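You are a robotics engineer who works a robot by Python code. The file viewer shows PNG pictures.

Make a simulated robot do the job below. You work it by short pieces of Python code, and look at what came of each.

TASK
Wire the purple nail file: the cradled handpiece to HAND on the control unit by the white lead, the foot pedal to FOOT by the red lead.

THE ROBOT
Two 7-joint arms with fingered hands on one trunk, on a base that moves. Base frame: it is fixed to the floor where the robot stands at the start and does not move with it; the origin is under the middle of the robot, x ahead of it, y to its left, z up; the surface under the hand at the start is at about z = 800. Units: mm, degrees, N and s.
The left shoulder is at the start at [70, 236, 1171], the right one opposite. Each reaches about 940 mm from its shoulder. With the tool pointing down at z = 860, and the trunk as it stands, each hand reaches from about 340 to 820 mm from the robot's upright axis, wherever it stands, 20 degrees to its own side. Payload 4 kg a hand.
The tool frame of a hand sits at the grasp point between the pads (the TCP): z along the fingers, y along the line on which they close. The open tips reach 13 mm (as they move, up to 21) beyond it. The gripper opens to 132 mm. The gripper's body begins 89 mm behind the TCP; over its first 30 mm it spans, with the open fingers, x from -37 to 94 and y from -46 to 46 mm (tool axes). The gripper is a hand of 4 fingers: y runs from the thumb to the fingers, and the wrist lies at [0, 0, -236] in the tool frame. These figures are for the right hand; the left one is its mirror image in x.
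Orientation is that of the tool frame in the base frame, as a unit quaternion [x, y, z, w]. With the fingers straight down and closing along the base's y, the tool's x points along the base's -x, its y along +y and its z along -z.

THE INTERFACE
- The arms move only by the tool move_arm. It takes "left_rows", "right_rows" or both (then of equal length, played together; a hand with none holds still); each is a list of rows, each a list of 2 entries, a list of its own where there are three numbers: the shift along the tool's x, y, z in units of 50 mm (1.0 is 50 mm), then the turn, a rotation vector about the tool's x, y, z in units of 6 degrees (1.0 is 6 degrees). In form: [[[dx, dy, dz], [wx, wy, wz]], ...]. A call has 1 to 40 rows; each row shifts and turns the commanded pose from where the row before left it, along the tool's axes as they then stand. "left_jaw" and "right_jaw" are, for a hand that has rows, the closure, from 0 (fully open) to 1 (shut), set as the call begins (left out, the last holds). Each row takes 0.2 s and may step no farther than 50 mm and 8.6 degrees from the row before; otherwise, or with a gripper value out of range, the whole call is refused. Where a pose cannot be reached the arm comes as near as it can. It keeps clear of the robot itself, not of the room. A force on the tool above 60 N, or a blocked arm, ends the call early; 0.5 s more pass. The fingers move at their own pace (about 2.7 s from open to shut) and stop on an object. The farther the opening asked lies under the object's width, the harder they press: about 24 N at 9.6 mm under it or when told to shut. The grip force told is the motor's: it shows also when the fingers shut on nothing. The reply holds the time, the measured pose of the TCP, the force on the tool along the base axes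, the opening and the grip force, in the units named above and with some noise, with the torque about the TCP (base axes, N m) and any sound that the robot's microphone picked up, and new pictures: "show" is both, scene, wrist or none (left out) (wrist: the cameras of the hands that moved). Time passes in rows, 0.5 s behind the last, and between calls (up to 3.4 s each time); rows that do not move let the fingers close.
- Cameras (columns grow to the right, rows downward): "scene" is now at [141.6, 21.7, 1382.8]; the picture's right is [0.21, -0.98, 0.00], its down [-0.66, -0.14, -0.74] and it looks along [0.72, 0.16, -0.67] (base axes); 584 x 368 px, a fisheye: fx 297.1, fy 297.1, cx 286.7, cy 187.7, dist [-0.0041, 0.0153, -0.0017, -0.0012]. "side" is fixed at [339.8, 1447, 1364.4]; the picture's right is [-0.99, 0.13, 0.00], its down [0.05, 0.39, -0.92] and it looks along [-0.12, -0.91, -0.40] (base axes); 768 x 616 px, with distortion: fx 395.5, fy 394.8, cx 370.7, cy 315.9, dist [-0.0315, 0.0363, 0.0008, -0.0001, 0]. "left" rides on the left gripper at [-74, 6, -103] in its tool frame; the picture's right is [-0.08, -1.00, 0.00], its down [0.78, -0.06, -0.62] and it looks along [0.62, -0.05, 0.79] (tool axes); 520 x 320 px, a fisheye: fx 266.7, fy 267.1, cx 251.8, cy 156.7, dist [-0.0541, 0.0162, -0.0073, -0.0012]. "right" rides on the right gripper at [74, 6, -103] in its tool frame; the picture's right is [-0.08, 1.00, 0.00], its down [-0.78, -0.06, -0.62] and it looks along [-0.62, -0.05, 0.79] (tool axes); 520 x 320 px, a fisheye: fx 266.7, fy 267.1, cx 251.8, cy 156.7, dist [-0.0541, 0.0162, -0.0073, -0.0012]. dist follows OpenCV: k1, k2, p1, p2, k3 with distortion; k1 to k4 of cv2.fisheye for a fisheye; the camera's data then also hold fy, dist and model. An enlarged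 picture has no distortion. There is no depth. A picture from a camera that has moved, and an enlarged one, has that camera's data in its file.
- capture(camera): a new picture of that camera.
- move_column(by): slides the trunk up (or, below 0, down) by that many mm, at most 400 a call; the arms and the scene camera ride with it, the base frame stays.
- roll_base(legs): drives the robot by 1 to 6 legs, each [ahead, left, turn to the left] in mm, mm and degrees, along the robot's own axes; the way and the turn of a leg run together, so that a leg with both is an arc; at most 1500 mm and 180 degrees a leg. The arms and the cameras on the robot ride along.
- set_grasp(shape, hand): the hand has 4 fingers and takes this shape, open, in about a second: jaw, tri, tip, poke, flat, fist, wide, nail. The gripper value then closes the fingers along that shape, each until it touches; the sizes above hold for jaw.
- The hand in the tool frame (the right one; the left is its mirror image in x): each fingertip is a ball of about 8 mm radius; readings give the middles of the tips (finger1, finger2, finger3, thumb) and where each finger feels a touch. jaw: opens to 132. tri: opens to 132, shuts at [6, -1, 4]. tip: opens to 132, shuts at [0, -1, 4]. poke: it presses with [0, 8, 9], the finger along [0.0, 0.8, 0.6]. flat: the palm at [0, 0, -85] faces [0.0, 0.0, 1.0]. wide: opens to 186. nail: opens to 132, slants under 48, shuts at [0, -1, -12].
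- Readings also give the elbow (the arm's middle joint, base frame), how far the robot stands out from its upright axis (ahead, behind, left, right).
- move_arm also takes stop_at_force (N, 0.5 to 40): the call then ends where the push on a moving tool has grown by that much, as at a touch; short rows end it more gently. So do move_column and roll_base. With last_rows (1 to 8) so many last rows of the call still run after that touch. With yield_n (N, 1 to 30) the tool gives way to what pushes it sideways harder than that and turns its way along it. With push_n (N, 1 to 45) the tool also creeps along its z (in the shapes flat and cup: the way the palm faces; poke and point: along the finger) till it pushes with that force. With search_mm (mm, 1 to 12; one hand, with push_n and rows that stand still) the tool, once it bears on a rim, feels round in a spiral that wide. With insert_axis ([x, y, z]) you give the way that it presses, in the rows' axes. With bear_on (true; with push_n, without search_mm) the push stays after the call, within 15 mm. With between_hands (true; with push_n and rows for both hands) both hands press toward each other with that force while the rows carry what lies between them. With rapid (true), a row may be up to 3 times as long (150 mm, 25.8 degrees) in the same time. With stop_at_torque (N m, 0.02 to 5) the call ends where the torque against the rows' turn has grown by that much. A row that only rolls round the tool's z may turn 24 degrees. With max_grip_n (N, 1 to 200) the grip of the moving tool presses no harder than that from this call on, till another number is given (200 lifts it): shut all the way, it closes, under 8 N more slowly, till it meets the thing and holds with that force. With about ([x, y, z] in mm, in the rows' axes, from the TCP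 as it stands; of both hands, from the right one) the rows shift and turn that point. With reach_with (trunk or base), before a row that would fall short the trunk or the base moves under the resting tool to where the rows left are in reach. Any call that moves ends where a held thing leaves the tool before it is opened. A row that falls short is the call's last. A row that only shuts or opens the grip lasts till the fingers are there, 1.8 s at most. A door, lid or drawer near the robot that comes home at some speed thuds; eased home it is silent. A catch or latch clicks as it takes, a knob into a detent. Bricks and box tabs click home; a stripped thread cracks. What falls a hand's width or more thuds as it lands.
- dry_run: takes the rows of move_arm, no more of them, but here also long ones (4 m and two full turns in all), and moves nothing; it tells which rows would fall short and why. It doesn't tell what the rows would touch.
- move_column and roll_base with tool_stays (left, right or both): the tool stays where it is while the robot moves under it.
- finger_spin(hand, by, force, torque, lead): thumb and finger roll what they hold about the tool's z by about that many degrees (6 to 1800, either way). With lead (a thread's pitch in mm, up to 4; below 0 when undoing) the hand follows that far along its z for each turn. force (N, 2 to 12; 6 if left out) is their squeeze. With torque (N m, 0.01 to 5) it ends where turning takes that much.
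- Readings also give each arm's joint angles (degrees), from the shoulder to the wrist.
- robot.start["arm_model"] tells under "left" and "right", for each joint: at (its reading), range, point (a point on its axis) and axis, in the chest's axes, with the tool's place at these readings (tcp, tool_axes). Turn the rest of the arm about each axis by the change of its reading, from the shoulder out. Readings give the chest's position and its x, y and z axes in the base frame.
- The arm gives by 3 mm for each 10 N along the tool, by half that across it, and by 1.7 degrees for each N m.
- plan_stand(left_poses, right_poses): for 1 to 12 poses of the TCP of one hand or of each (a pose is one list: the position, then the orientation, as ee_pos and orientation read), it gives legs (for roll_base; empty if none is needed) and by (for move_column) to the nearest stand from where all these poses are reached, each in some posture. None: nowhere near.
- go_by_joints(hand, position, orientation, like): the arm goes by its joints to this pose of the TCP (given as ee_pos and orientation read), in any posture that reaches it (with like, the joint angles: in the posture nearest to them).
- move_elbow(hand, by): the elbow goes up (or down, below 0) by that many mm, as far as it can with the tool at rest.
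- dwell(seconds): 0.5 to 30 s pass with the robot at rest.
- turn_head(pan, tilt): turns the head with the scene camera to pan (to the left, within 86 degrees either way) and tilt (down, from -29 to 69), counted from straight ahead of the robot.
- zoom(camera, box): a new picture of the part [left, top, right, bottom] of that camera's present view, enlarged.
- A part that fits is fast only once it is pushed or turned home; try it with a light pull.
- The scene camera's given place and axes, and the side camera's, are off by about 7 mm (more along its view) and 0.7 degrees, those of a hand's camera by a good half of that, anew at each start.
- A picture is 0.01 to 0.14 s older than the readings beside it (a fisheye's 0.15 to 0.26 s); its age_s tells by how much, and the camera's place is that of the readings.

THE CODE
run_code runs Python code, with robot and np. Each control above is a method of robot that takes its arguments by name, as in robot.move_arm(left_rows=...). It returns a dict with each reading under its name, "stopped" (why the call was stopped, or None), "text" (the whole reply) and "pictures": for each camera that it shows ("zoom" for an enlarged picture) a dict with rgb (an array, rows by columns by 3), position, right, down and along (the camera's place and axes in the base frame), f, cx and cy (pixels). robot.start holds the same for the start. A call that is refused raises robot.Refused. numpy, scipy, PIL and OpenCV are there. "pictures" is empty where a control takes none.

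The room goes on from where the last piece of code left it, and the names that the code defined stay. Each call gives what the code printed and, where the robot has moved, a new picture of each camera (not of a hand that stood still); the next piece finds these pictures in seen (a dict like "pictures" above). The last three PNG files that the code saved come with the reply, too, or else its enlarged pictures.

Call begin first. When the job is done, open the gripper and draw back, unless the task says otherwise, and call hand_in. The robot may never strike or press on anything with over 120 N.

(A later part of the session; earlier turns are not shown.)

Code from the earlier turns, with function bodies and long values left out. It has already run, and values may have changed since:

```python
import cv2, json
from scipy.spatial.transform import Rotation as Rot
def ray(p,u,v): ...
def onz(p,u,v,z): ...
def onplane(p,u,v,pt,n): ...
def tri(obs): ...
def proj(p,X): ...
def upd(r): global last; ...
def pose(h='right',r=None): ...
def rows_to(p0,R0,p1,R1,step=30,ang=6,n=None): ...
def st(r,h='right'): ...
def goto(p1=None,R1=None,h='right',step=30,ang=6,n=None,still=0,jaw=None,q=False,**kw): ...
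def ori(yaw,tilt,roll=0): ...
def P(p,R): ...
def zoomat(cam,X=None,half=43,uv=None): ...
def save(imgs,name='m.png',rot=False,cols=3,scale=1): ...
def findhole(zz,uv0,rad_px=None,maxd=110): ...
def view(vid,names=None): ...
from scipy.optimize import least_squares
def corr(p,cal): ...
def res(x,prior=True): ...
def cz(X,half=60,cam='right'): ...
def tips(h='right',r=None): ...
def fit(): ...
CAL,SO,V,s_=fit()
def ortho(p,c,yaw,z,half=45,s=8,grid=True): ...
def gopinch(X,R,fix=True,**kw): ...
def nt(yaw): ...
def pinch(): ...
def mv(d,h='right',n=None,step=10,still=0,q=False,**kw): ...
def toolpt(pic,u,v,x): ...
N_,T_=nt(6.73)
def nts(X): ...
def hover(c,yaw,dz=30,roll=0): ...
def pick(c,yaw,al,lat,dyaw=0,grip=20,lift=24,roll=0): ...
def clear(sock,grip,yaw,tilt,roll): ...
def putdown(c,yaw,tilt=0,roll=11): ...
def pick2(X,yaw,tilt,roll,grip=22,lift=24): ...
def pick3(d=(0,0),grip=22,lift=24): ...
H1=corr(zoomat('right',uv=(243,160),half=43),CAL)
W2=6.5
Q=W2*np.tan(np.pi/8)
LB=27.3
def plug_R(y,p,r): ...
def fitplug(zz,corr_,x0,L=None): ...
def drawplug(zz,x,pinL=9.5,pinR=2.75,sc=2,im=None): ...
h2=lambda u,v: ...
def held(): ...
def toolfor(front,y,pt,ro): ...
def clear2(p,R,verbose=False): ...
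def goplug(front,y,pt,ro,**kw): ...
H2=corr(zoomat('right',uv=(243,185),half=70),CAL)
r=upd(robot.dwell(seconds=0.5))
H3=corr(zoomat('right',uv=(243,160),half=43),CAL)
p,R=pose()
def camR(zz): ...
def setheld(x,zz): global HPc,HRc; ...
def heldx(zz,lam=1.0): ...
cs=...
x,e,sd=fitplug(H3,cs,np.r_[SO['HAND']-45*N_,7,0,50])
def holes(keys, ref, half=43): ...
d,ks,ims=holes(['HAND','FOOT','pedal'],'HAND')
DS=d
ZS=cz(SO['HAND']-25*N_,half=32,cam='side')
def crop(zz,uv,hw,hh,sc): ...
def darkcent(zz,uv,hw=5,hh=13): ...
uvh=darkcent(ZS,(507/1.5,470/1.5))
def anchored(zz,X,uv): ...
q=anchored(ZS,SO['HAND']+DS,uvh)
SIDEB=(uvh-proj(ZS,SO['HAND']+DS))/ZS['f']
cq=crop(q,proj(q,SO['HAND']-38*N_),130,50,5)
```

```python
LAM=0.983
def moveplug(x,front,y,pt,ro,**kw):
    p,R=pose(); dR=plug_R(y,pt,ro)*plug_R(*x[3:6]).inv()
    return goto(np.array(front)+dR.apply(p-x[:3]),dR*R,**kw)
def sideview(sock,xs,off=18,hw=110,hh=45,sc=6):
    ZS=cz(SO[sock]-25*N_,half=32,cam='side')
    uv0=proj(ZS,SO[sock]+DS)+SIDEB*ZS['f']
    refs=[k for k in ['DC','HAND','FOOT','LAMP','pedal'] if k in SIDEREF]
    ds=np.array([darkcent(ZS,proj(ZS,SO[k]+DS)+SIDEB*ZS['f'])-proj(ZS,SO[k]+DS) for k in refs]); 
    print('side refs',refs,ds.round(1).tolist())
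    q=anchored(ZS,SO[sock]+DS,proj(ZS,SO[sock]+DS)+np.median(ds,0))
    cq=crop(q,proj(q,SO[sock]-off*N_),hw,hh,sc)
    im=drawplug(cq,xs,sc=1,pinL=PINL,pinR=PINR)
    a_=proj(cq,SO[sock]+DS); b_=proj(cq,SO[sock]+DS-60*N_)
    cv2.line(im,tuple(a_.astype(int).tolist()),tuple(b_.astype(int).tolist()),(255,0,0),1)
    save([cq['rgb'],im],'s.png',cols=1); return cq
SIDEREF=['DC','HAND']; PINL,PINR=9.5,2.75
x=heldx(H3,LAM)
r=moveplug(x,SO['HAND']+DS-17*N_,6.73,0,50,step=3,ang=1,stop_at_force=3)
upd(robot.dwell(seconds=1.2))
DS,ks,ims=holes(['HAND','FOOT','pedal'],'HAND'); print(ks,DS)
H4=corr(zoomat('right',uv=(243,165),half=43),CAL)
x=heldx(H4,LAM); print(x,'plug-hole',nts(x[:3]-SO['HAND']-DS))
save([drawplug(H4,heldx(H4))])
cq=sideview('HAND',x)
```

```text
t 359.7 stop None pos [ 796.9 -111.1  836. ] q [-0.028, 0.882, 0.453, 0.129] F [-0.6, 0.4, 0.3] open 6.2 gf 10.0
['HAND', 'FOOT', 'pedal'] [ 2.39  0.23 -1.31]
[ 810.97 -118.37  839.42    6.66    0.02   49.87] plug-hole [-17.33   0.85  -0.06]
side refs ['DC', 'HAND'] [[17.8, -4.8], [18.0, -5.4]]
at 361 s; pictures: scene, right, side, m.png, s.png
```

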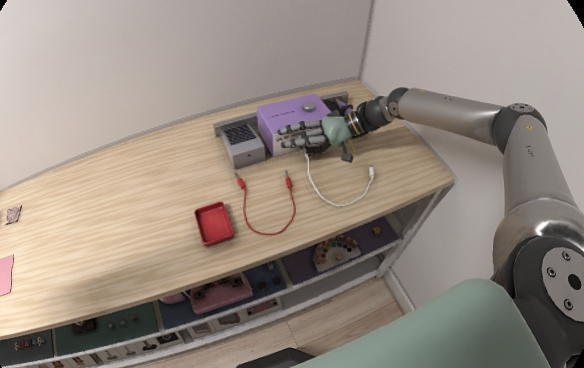

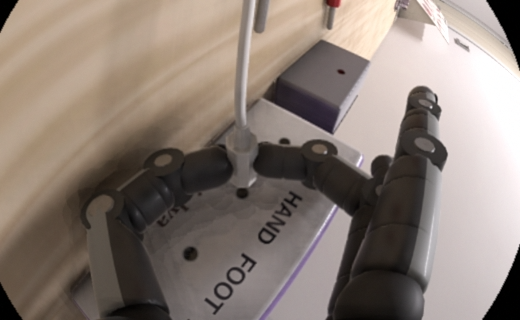

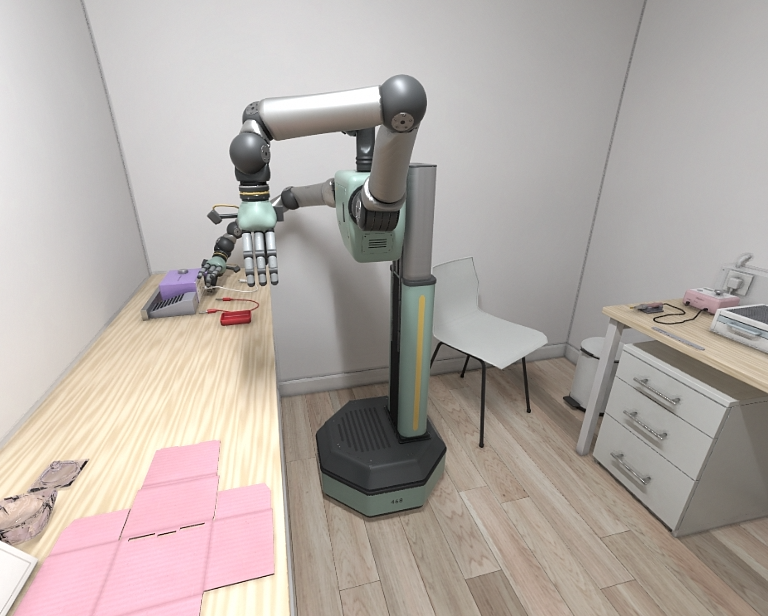

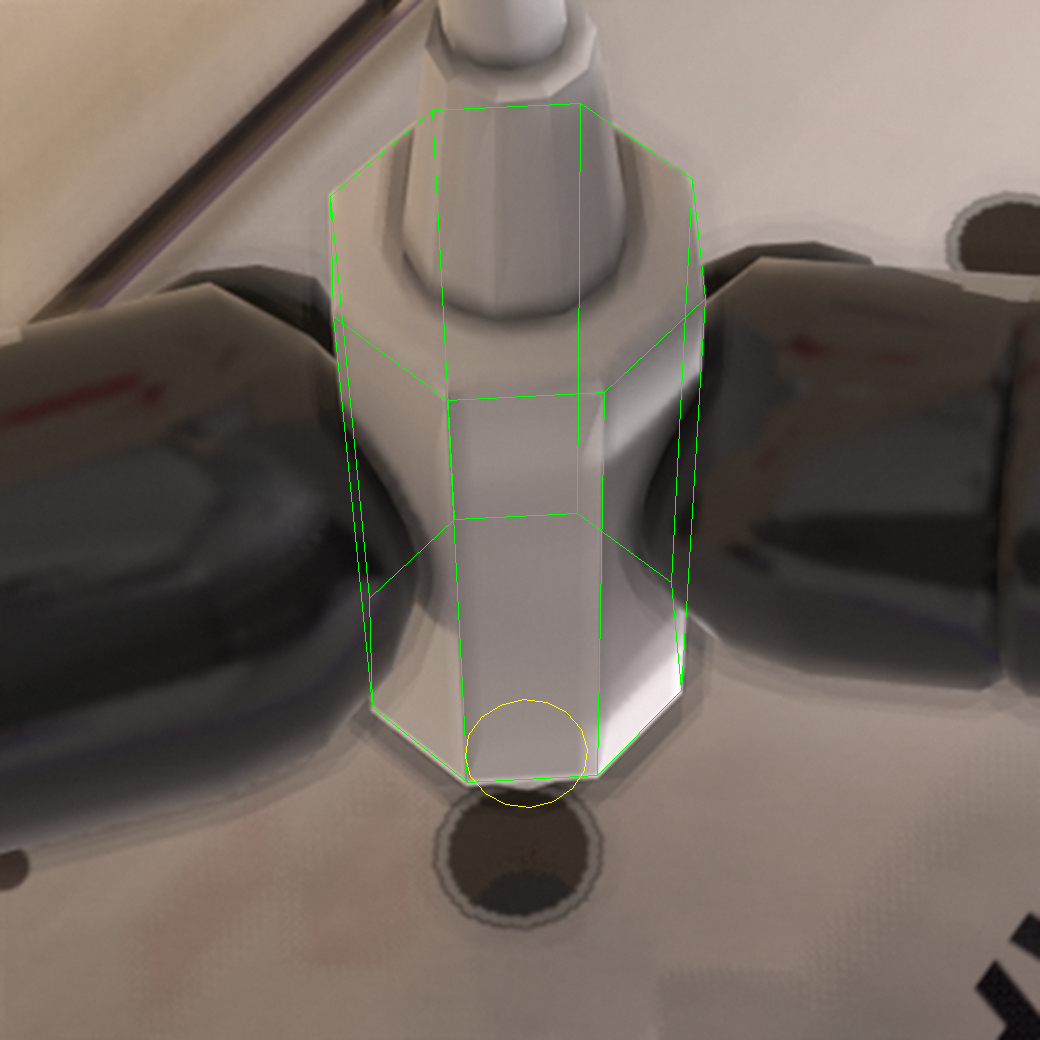

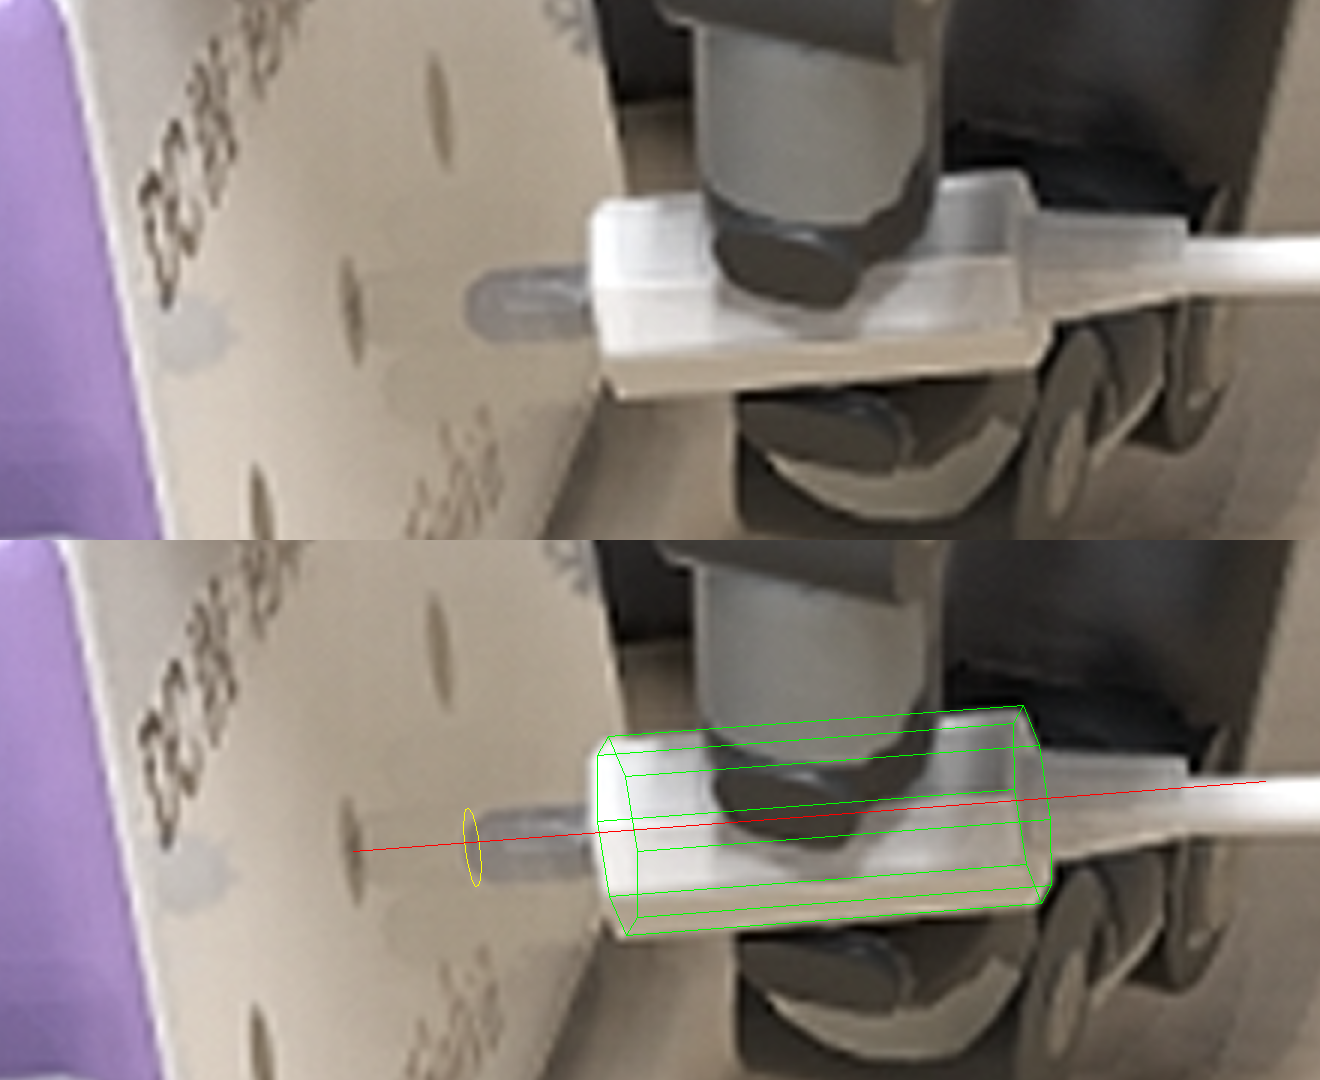

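```python
def campos():
    return corr(robot.capture(camera='right')['pictures']['right'],CAL)
def status(sock,img=True):
    r=upd(robot.dwell(seconds=0.8))
    H=corr(zoomat('right',uv=(243,165),half=43),CAL)
    x=heldx(H,LAM); print('F(n,t,z)',nts(np.array(r['right_mean force'])),'tq',r['right_torque'],'gf',r['right_gripper_force'],'open',r['right_opening'],'plug-hole',nts(x[:3]-SO[sock]-DS),x[3:],r.get('right_touch'))
    if img:
        save([drawplug(H,heldx(H),pinL=PINL,pinR=PINR)]); sideview(sock,x)
    return x
def feed(dist,force,step=0.7,lat=0,dz=0):
    r=mv(N_*dist+T_*lat+[0,0,dz],step=step,stop_at_force=force)
    tail=[l for l in r['text'].split('\n') if 'sound' in l.lower() or 'click' in l.lower() or 'hear' in l.lower()]
    if tail: print(tail)
    return r
mv(-0.7*T_,n=1,still=1)
feed(13,4)
x=status('HAND')
```

```text
t 361.4 stop None pos [ 796.1 -112.5  836.8] q [-0.028, 0.882, 0.453, 0.129] F [0.2, -0.1, -0.5] open 6.2 gf 9.9
t 365.5 stop stopped in row 18 (right hand): the force on the tool changed by as much as was asked; the commanded pose now lies on the row's line, as far along as the tool got pos [ 807.3 -113.2  837.3] q [-0.028, 0.882, 0.453, 0.129] F [-2.3, 0.6, 0.0] open 6.2 gf 21.8
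F(n,t,z) [-1.73 -0.32 -0.65] tq [-0.02, -0.01, -0.03] gf 10.3 open 6.1 plug-hole [-7.25 -1.91  1.43] [ 6.63  0.05 50.  ] [None, [-0.1, 5.1, -11.1], None, [-0.2, -8.3, -10.7]]
side refs ['DC', 'HAND'] [[18.1, -3.8], [20.0, -4.6]]
at 366 s; pictures: scene, right, side, m.png, s.png
```

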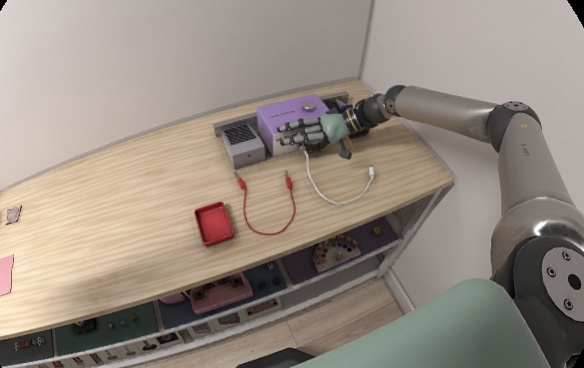

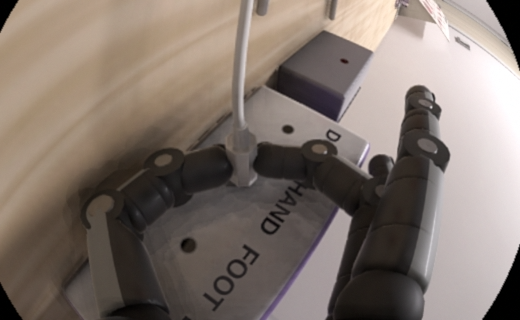

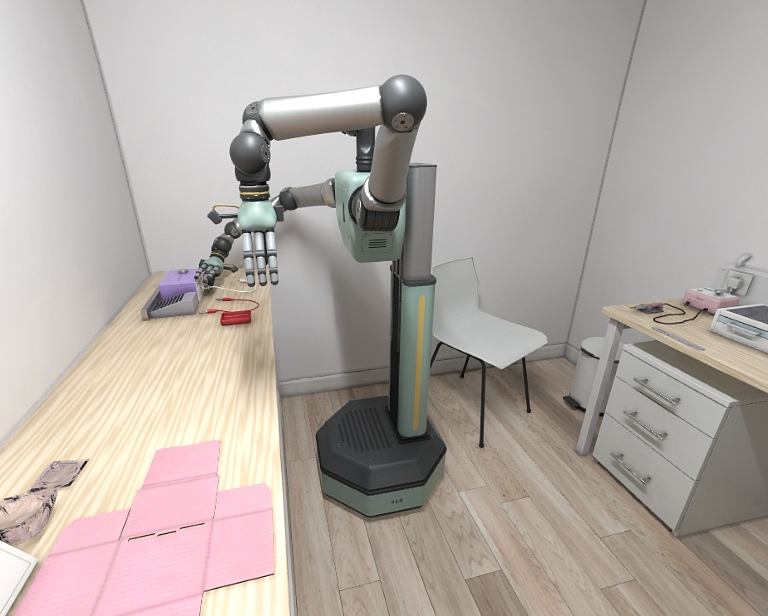

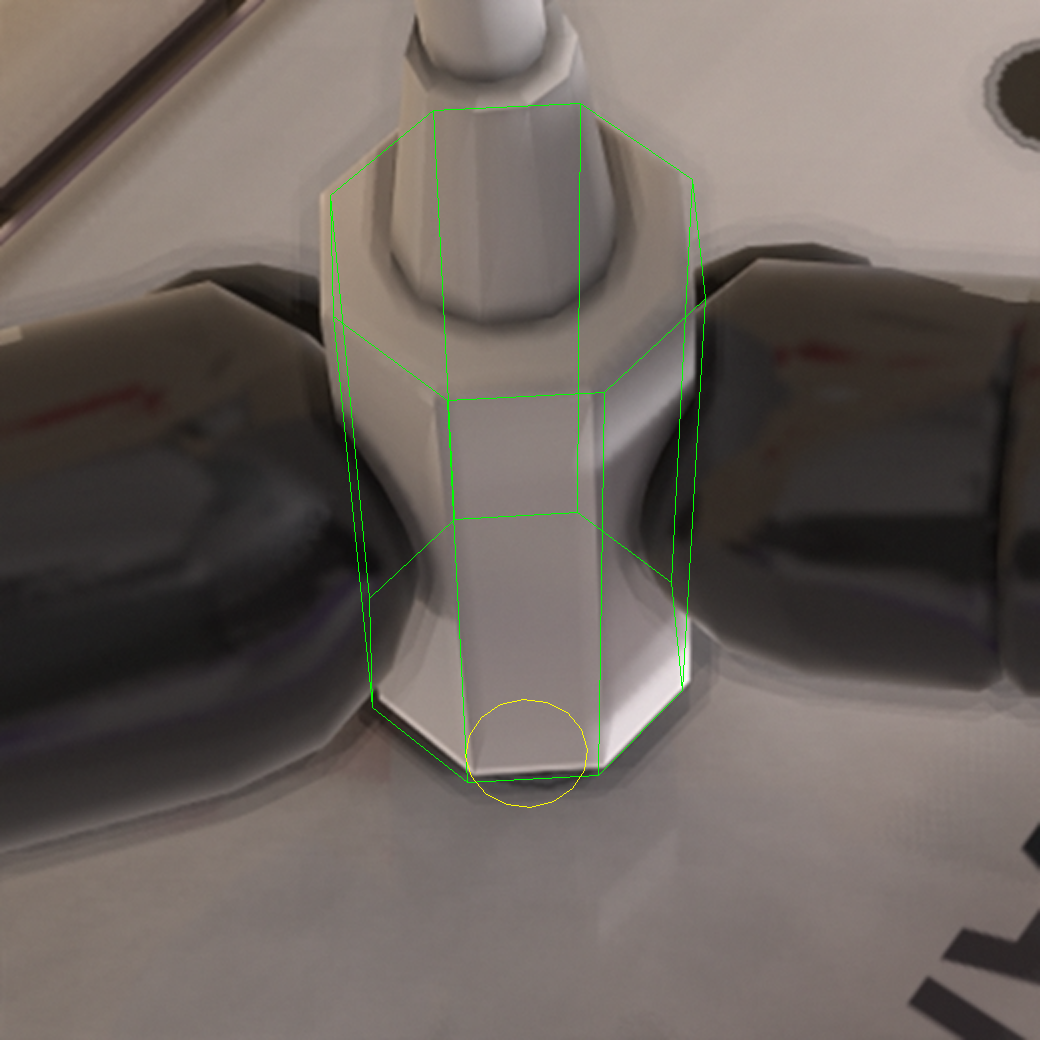

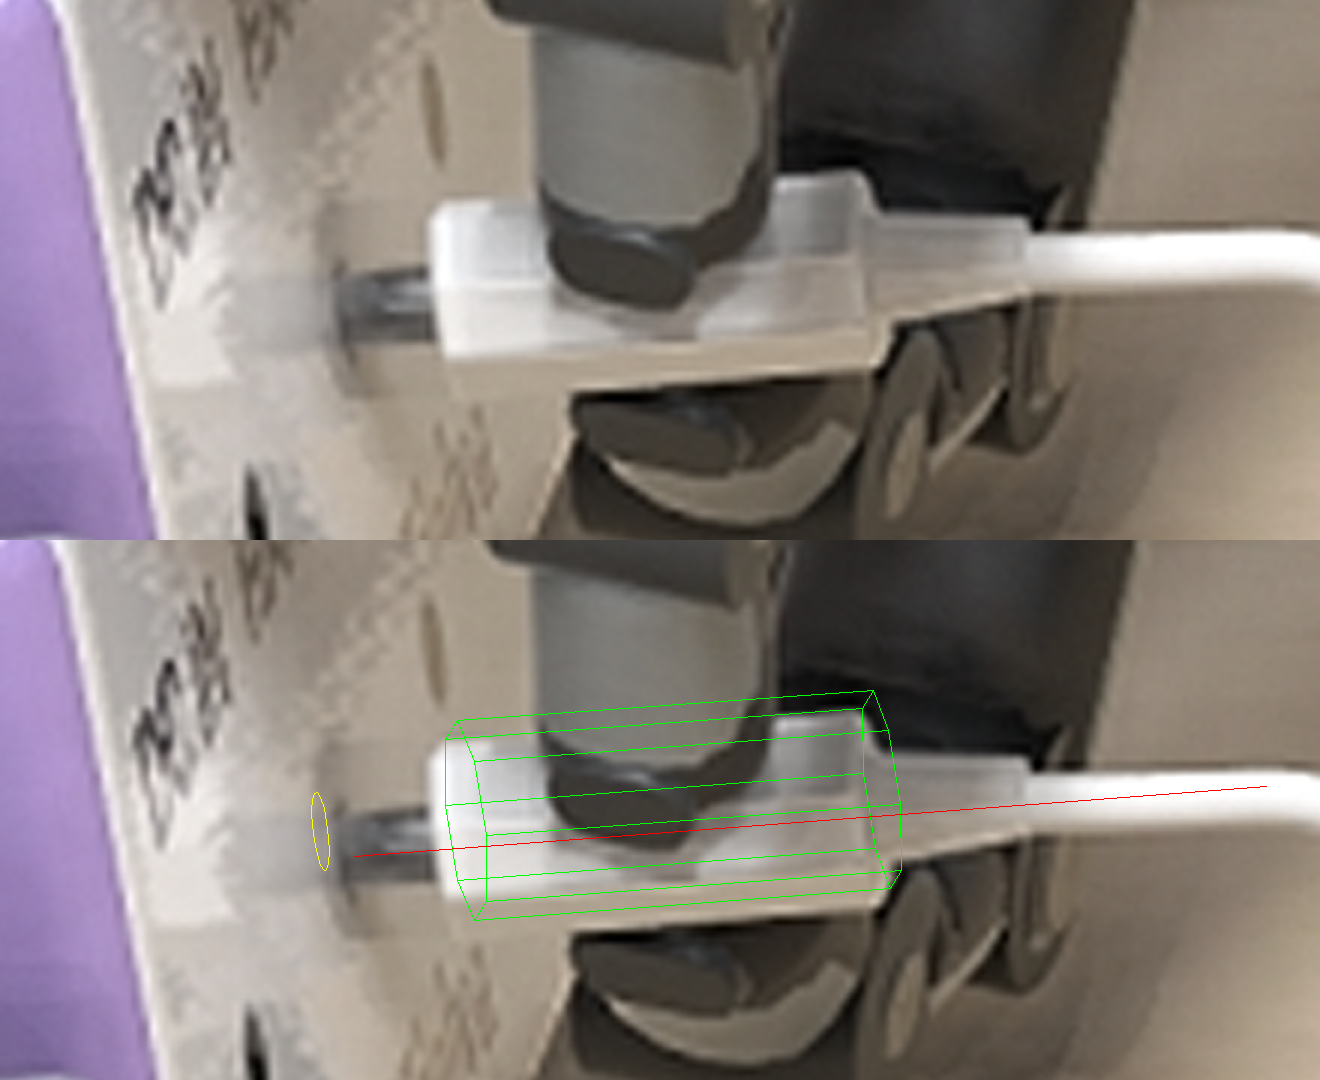

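```python
DS,ks,ims=holes(['DC','FOOT','pedal'],'DC'); print(ks,DS)
H=corr(zoomat('right',uv=(243,165),half=43),CAL)
cs=[([0,Q,W2],h2(604,768)),([0,-Q,W2],h2(474,774)),([0,W2,Q],h2(690,682)),([0,-W2,Q],h2(379,698)),([-LB,W2,-Q],h2(682,180)),([-LB,W2,Q],h2(696,305)),([-LB,-W2,-Q],h2(320,199)),([-LB,-W2,Q],h2(323,322)),([-LB,-Q,W2],h2(436,402)),([-LB,Q,W2],h2(593,395))]
x,e,sd=fitplug(H,cs,heldx(H)); setheld(x,H); x=heldx(H,LAM); print(x[3:],np.abs(e).max(),nts(x[:3]-SO['HAND']-DS),'tip',nts(x[:3]+plug_R(*x[3:]).apply([7,0,0])-SO['HAND']-DS))
save(ims)
```

```text
['DC', 'FOOT', 'pedal'] [ 2.   -0.8   0.14]
[ 8.36  0.54 50.7 ] 2.053231844996702 [-6.57 -0.32 -0.05] tip [ 0.42 -0.12  0.01]
at 366 s; pictures: m.png
```

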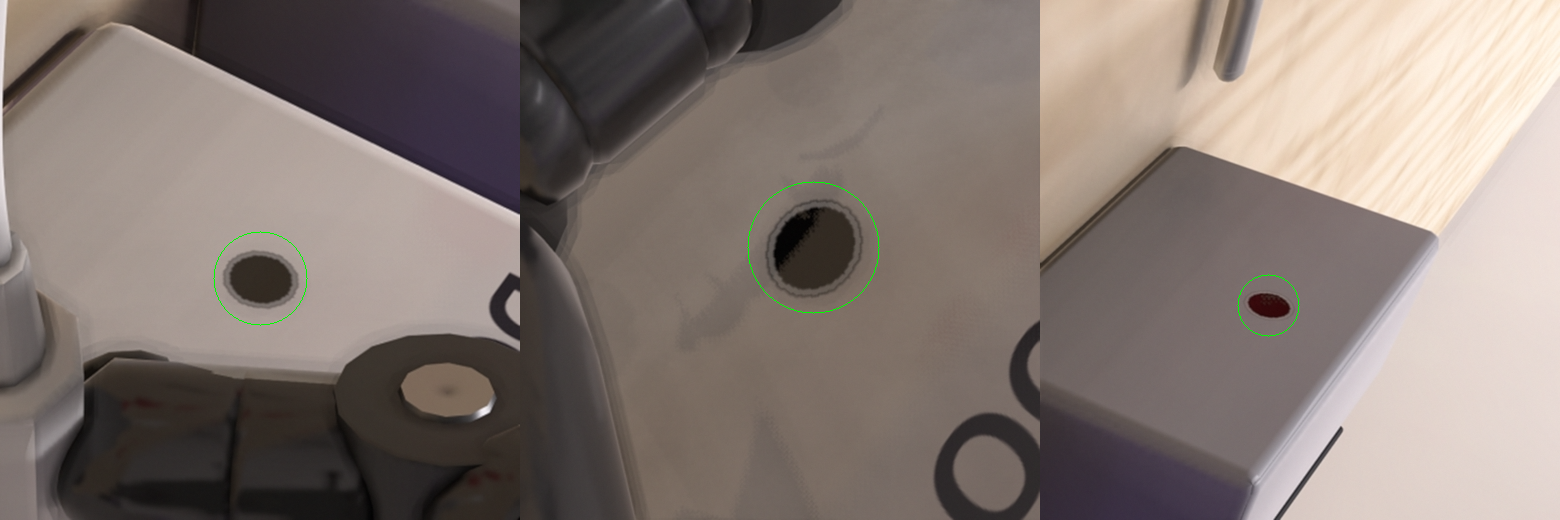

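```python
def status2(sock,refs,img=True):
    global DS
    r=upd(robot.dwell(seconds=0.8))
    DS,ks,ims=holes(refs,refs[0])
    H=corr(zoomat('right',uv=(243,165),half=43),CAL)
    x=heldx(H,LAM); print(ks,DS,'F(n,t,z)',nts(np.array(r['right_mean force'])),'tq',r['right_torque'],'gf',r['right_gripper_force'],'open',r['right_opening'],'plug-hole',nts(x[:3]-SO[sock]-DS),x[3:],r.get('right_touch'))
    if img:
        save([drawplug(H,heldx(H),pinL=PINL,pinR=PINR)]); sideview(sock,x)
    return x,H
SIDEREF=['DC']; SIDEB=np.array([17.8,-4.6])/ZS['f']
mv(0.5*T_,n=1,still=1)
r=feed(9,9,step=0.5); print(r['text'][-400:])
x,H=status2('HAND',['DC','FOOT','pedal'])
```

```text
t 366.8 stop None pos [ 807.2 -113.6  837.7] q [-0.028, 0.882, 0.453, 0.129] F [-2.3, -0.2, 0.4] open 6.1 gf 10.2
t 370.9 stop stopped in row 18 (right hand): the force on the tool changed by as much as was asked; the commanded pose now lies on the row's line, as far along as the tool got pos [ 810.2 -111.   835.3] q [-0.028, 0.882, 0.454, 0.125] F [-2.6, 0.0, -1.0] open 6.1 gf 22.1
ot x, y, heading: [133.0, 104.4, 5.8]
stands out: [682.0, 288.0, 569.0, 580.0]
chest position: [132.7, 102.2, 1195.0]
chest axes: [[0.9953, 0.0969, -0.0025], [-0.0969, 0.9953, 0.0001], [0.0025, 0.0002, 1.0]]
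head pan, tilt: [-22.0, 52.1]
stopped in row 18 (right hand): the force on the tool changed by as much as was asked; the commanded pose now lies on the row's line, as far along as the tool got
['DC', 'FOOT', 'pedal'] [ 0.2  -0.51 -0.9 ] F(n,t,z) [-2.89  0.58 -1.52] tq [-0.03, -0.01, -0.02] gf 21.9 open 5.7 plug-hole [-3.63  0.14 -0.5 ] [ 8.44  0.06 50.67] [None, [0.0, 5.4, -11.1], None, [-0.3, -8.2, -10.6]]
side refs ['DC'] [[12.2, -1.8]]
at 372 s; pictures: scene, side, m.png, s.png
```

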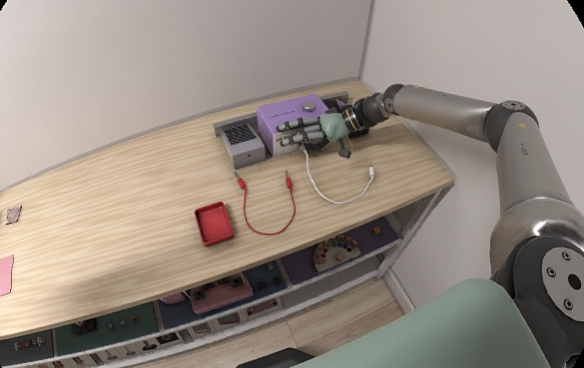

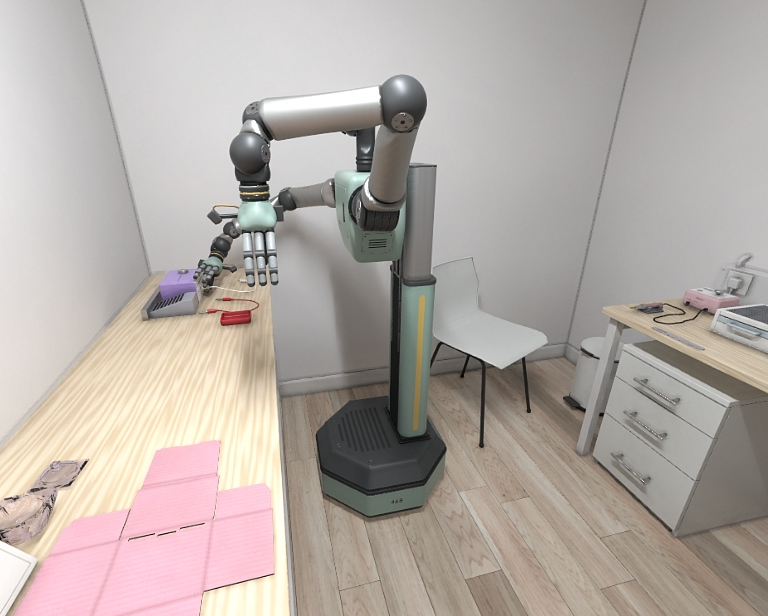

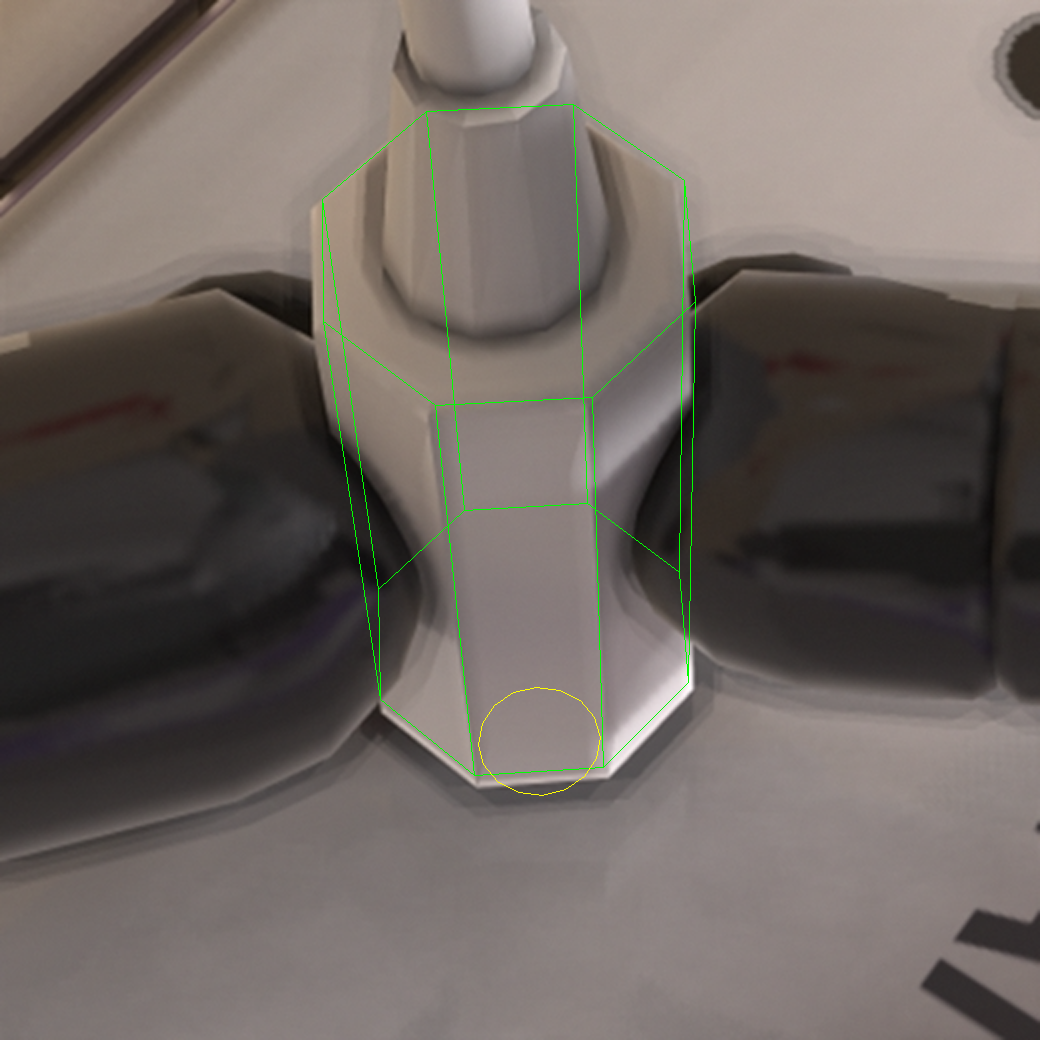

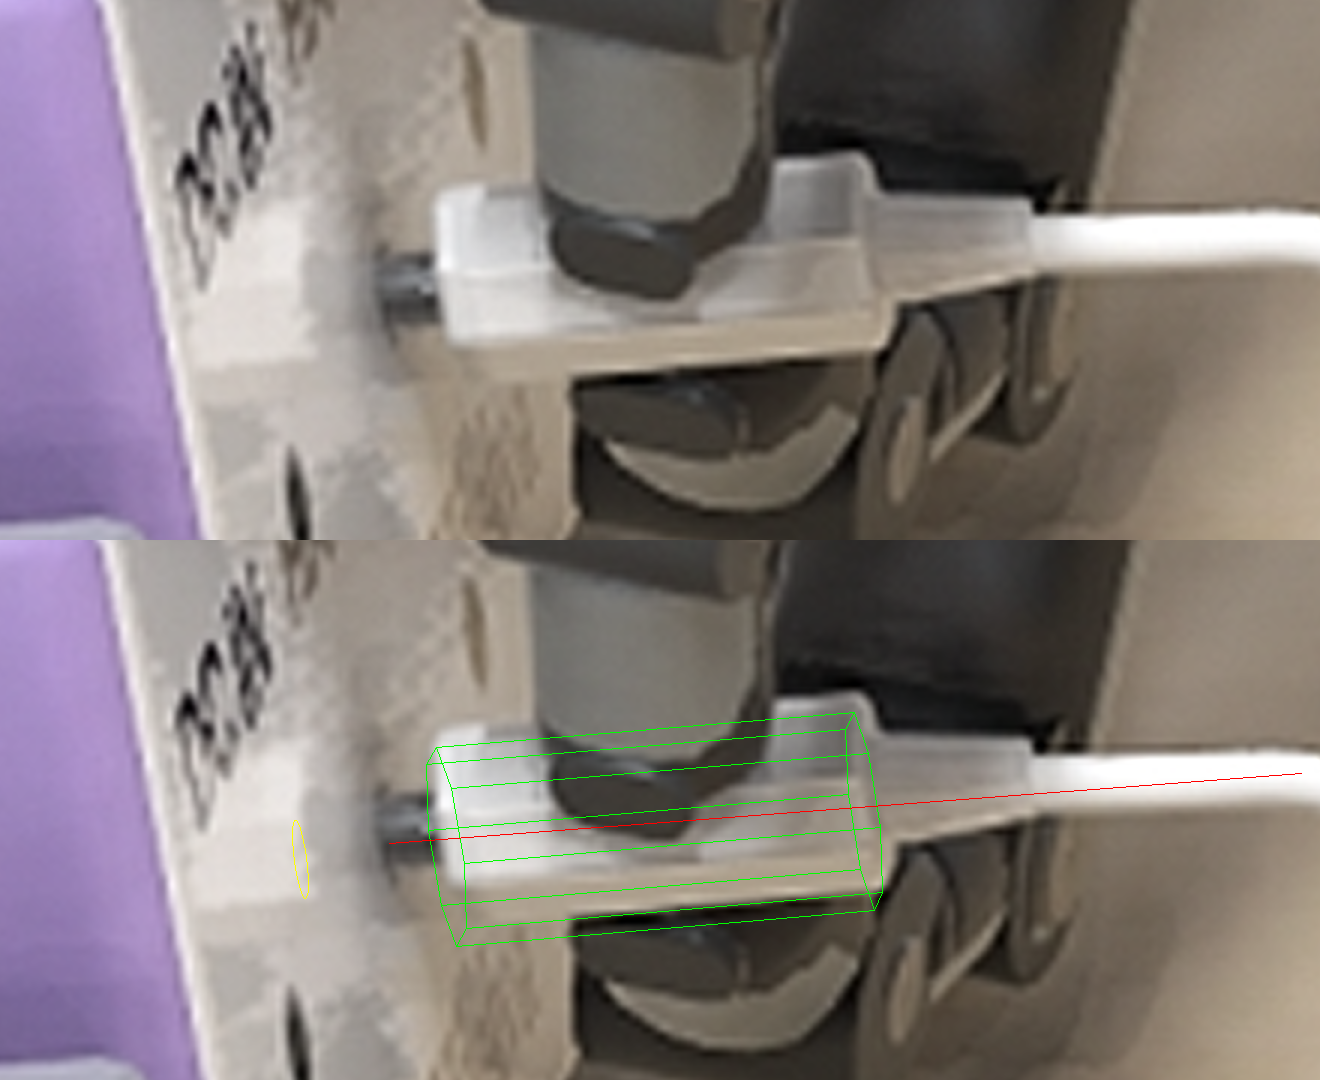

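```python
def sounds(r):
    return {k:v for k,v in r.items() if 'sound' in k.lower() or 'hear' in k.lower() or 'mic' in k.lower()}
r=feed(12,15,step=0.5,dz=-0.3); print(sounds(r),[k for k in r.keys()][-8:])
x,H=status2('HAND',['DC','FOOT','pedal'])
```

```text
t 376.9 stop None pos [ 819.  -109.8  835.9] q [-0.027, 0.881, 0.457, 0.123] F [-11.2, 1.0, -0.3] open 5.7 gf 22.1
['heard: snap']
{'heard': 'snap'} ['trunk travel left (down, up)', 'robot x, y, heading', 'stands out', 'chest position', 'chest axes', 'head pan, tilt', 'heard', 'pictures']
['DC', 'FOOT', 'pedal'] [ 3.22 -1.42 -0.31] F(n,t,z) [-11.87   2.95   0.83] tq [0.01, -0.02, -0.17] gf 22.1 open 5.7 plug-hole [ 3.16  1.81 -1.47] [ 8.51  0.18 50.98] [None, [-0.5, 4.4, -10.8], None, [-1.4, -7.9, -11.3]]
side refs ['DC'] [[30.7, -4.9]]
at 378 s; pictures: scene, right, side, m.png, s.png
```

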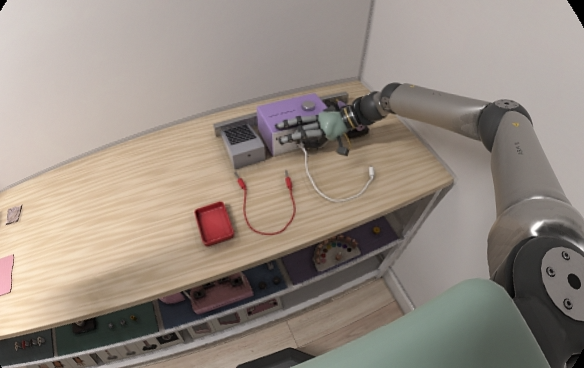

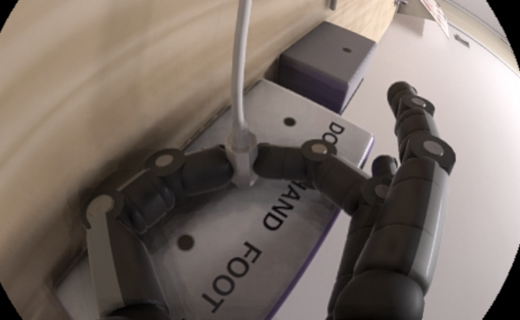

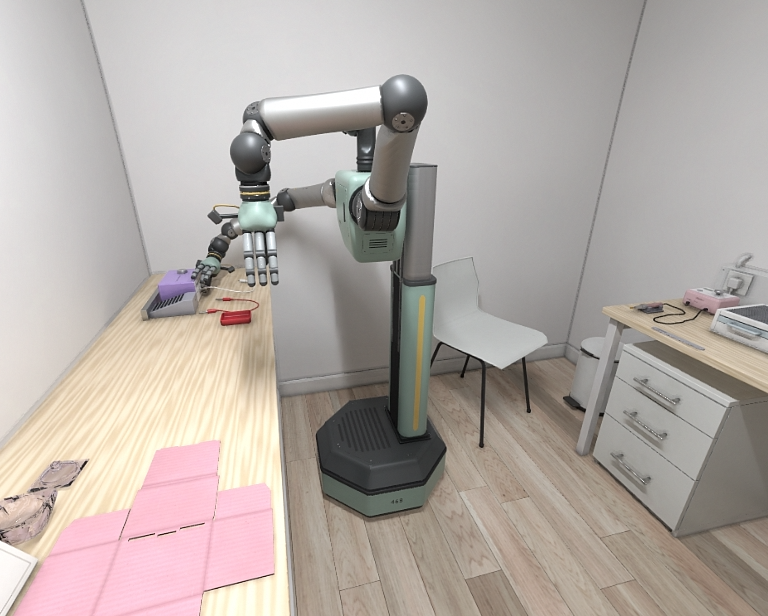

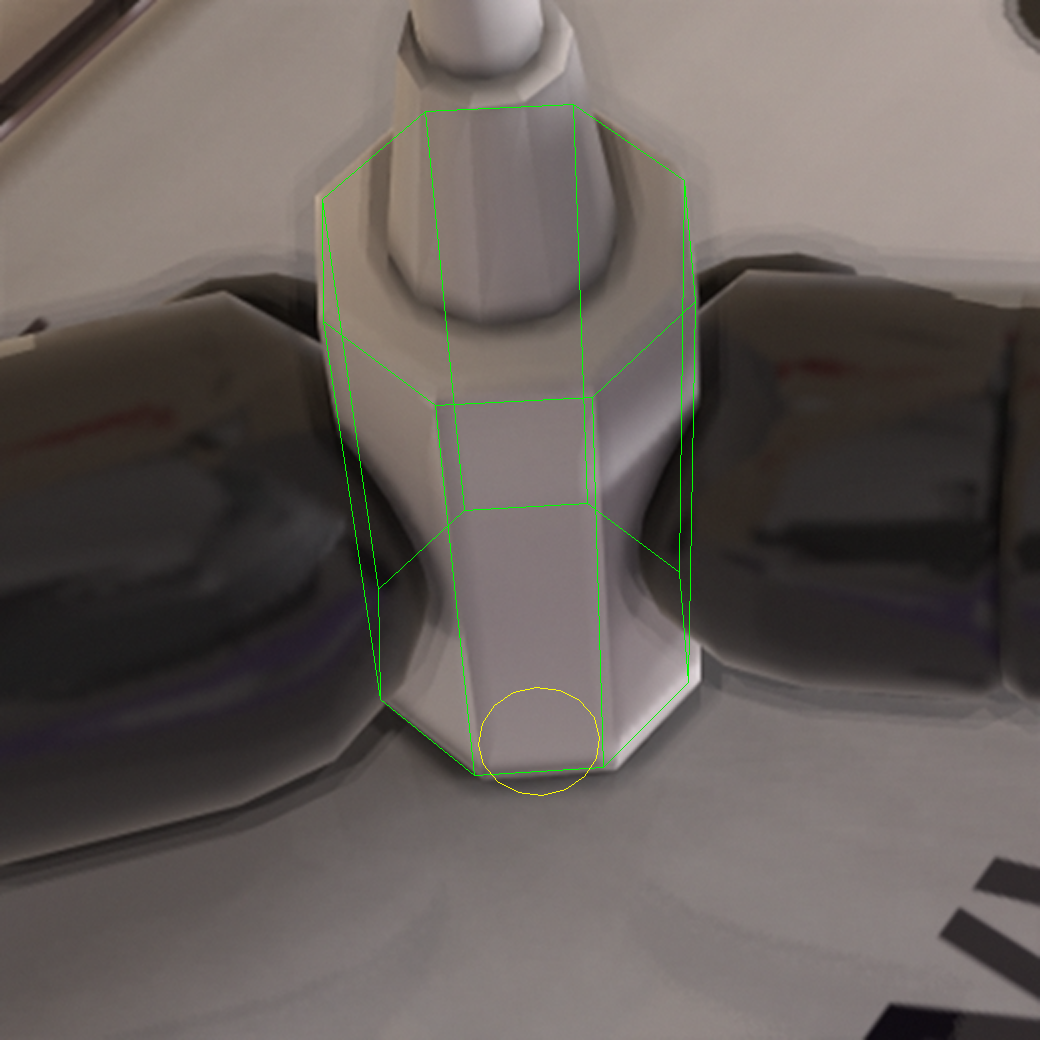

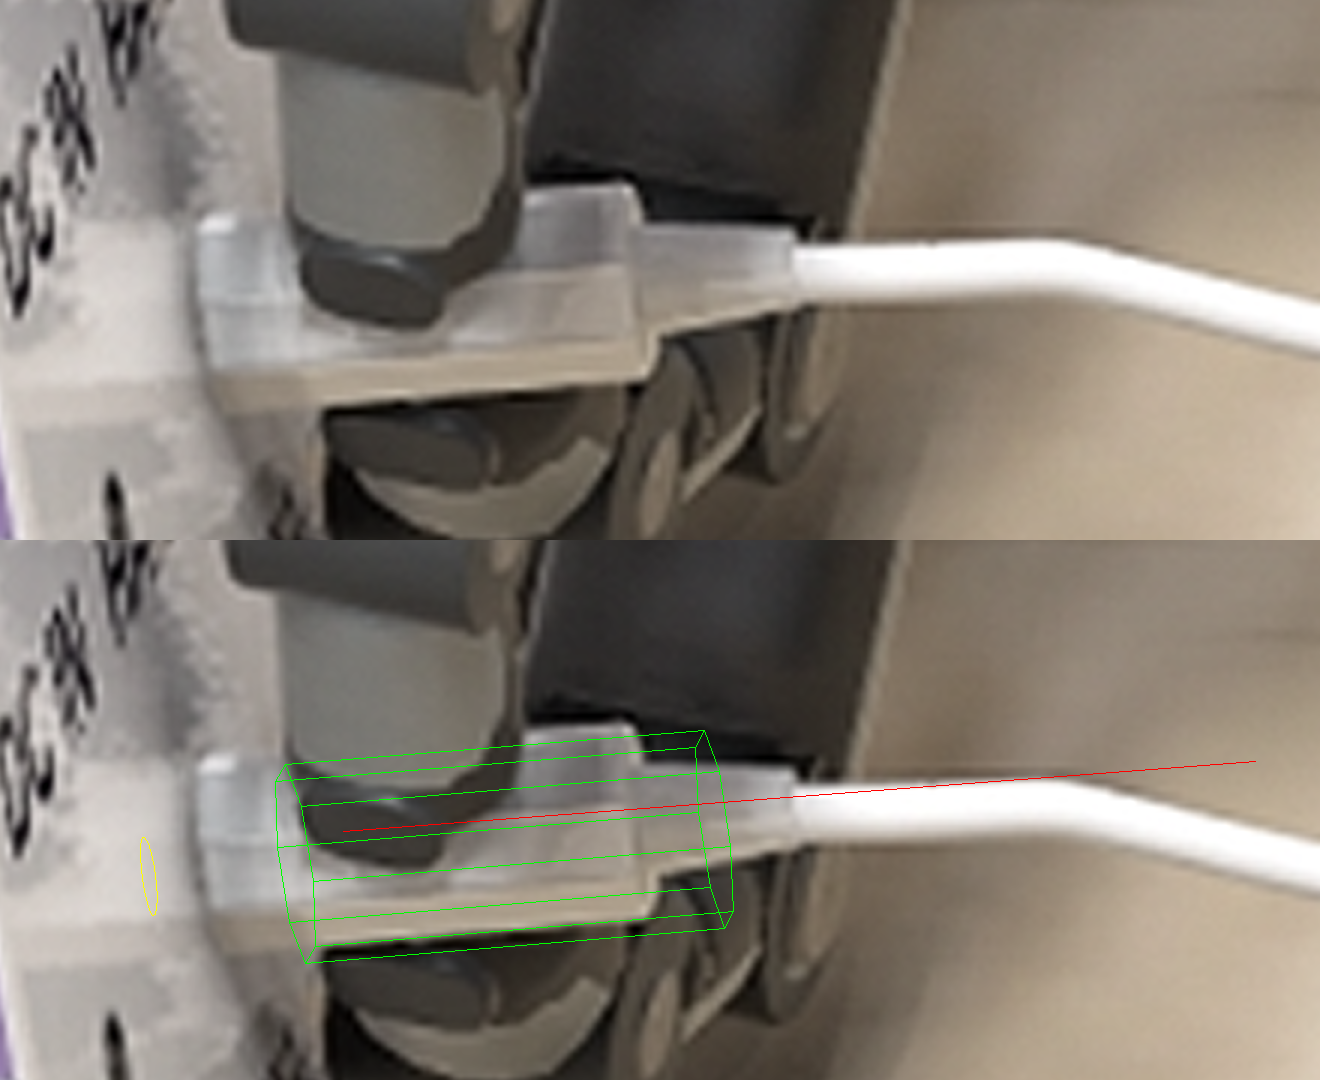

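```python
def meanF():
    r=upd(robot.dwell(seconds=0.6)); return nts(np.array(r['right_mean force']))
def pulltest(target=2.5,maxd=7):
    tot=0; F=meanF()
    while F[0]<target and tot<maxd:
        d=float(np.clip((target+0.5-F[0])*0.15,0.3,1.2)); tot+=d
        r=mv(-d*N_+T_*np.clip(F[1]*0.1,-0.3,0.3)+[0,0,np.clip(F[2]*0.1,-0.3,0.3)],n=2,q=True); F=meanF(); print(round(tot,1),F,sounds(r))
    return F
F=pulltest()
ZS2=cz(SO['HAND']-15*N_,half=32,cam='side'); save([crop(ZS2,proj(ZS2,SO['HAND']-10*N_),110,60,5)],'s.png')
```

```text
1.2 [-9.23  3.63 -0.07] {}
2.4 [-7.44  2.32 -0.09] {}
3.6 [-5.73  1.14 -2.01] {}
4.8 [-2.45  1.7  -1.09] {}
5.6 [-0.65  1.67 -2.46] {}
6.2 [ 0.08  1.21 -0.57] {}
6.6 [ 2.22 -0.39  0.07] {}
6.9 [2.48 1.7  0.06] {}
7.2 [ 3.71  0.51 -0.57] {}
at 389 s; pictures: scene, side, s.png
```

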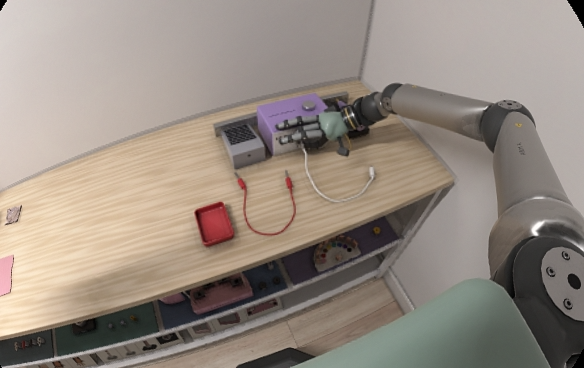

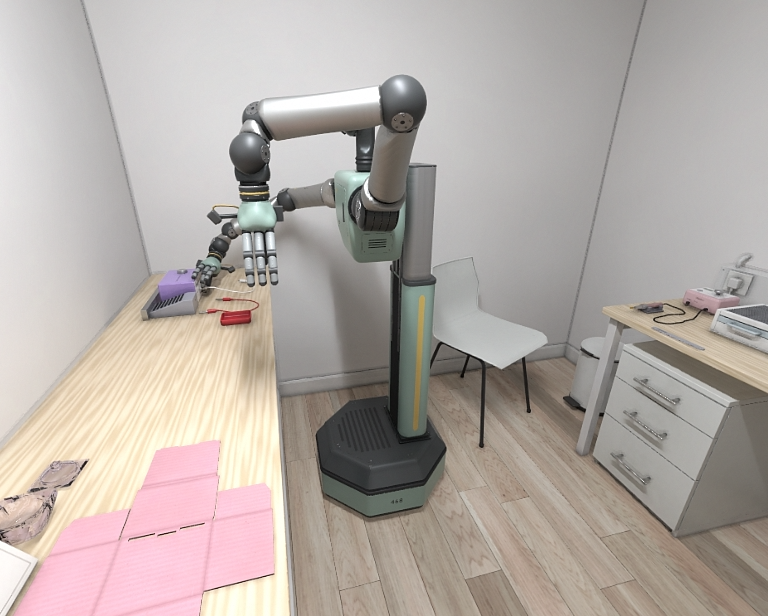

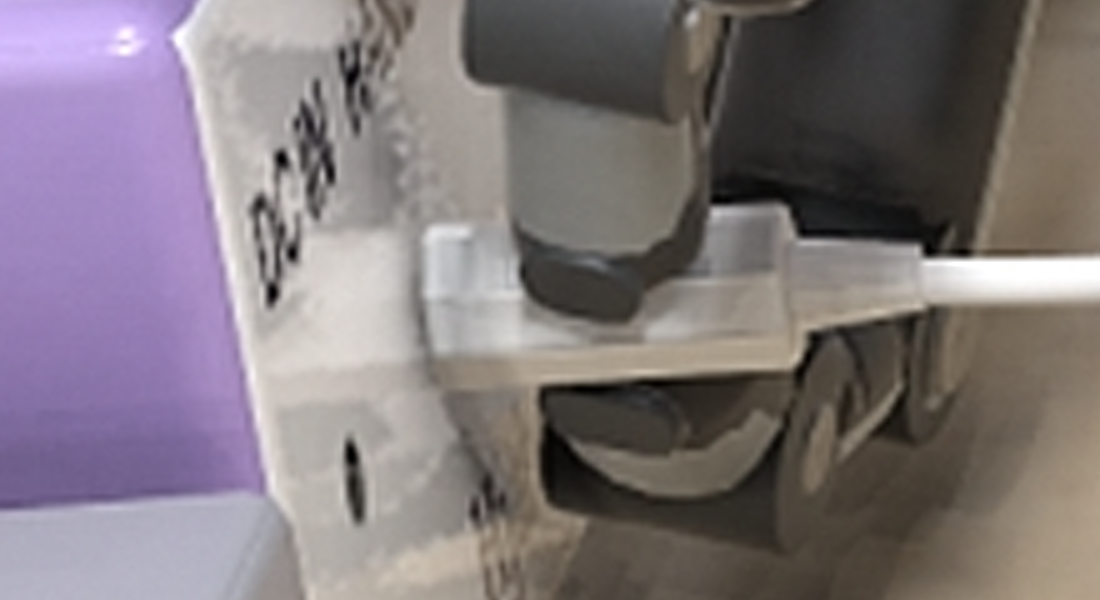

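```python
r=mv(4*N_,step=0.5); print(meanF())
r=mv(-2.2*N_,step=0.5); print(meanF())
r=mv([0,0,0],n=1,still=7,jaw=0.84); print(r['right_fingertips'],r.get('right_touch'),meanF())
zt=pose()[1].apply([0,0,1])
r=mv(-22*zt-3*N_,step=2,stop_at_force=4); print(r.get('right_touch'),sounds(r))
save([zoomat('right',uv=(243,150),half=100)],rot=True)
```

```text
t 391.1 stop None pos [ 818.2 -112.3  835.9] q [-0.027, 0.88, 0.457, 0.127] F [-4.3, 0.1, -0.5] open 5.5 gf 22.1
[-4.19  0.57 -1.22]
t 392.7 stop None pos [ 818.1 -112.   835.7] q [-0.027, 0.88, 0.457, 0.127] F [-1.6, -0.5, -1.8] open 5.5 gf 21.5
[-1.18 -0.25 -2.63]
t 396.1 stop None pos [ 818.1 -111.9  836.3] q [-0.028, 0.88, 0.457, 0.127] F [-0.5, 0.4, -0.1] open 22.2 gf 0.1
[[23.4, 100.4, -9.6], [-0.7, 19.0, -10.1], [-23.0, 101.5, -12.2], [-0.1, -21.6, -13.2]] None [ 0.11 -0.14 -0.09]
t 399.5 stop None pos [ 812.1 -129.9  848.8] q [-0.028, 0.88, 0.457, 0.127] F [0.0, -0.2, 0.3] open 22.2 gf 0.0
None {}
at 400 s; pictures: scene, right, side, m.png
```

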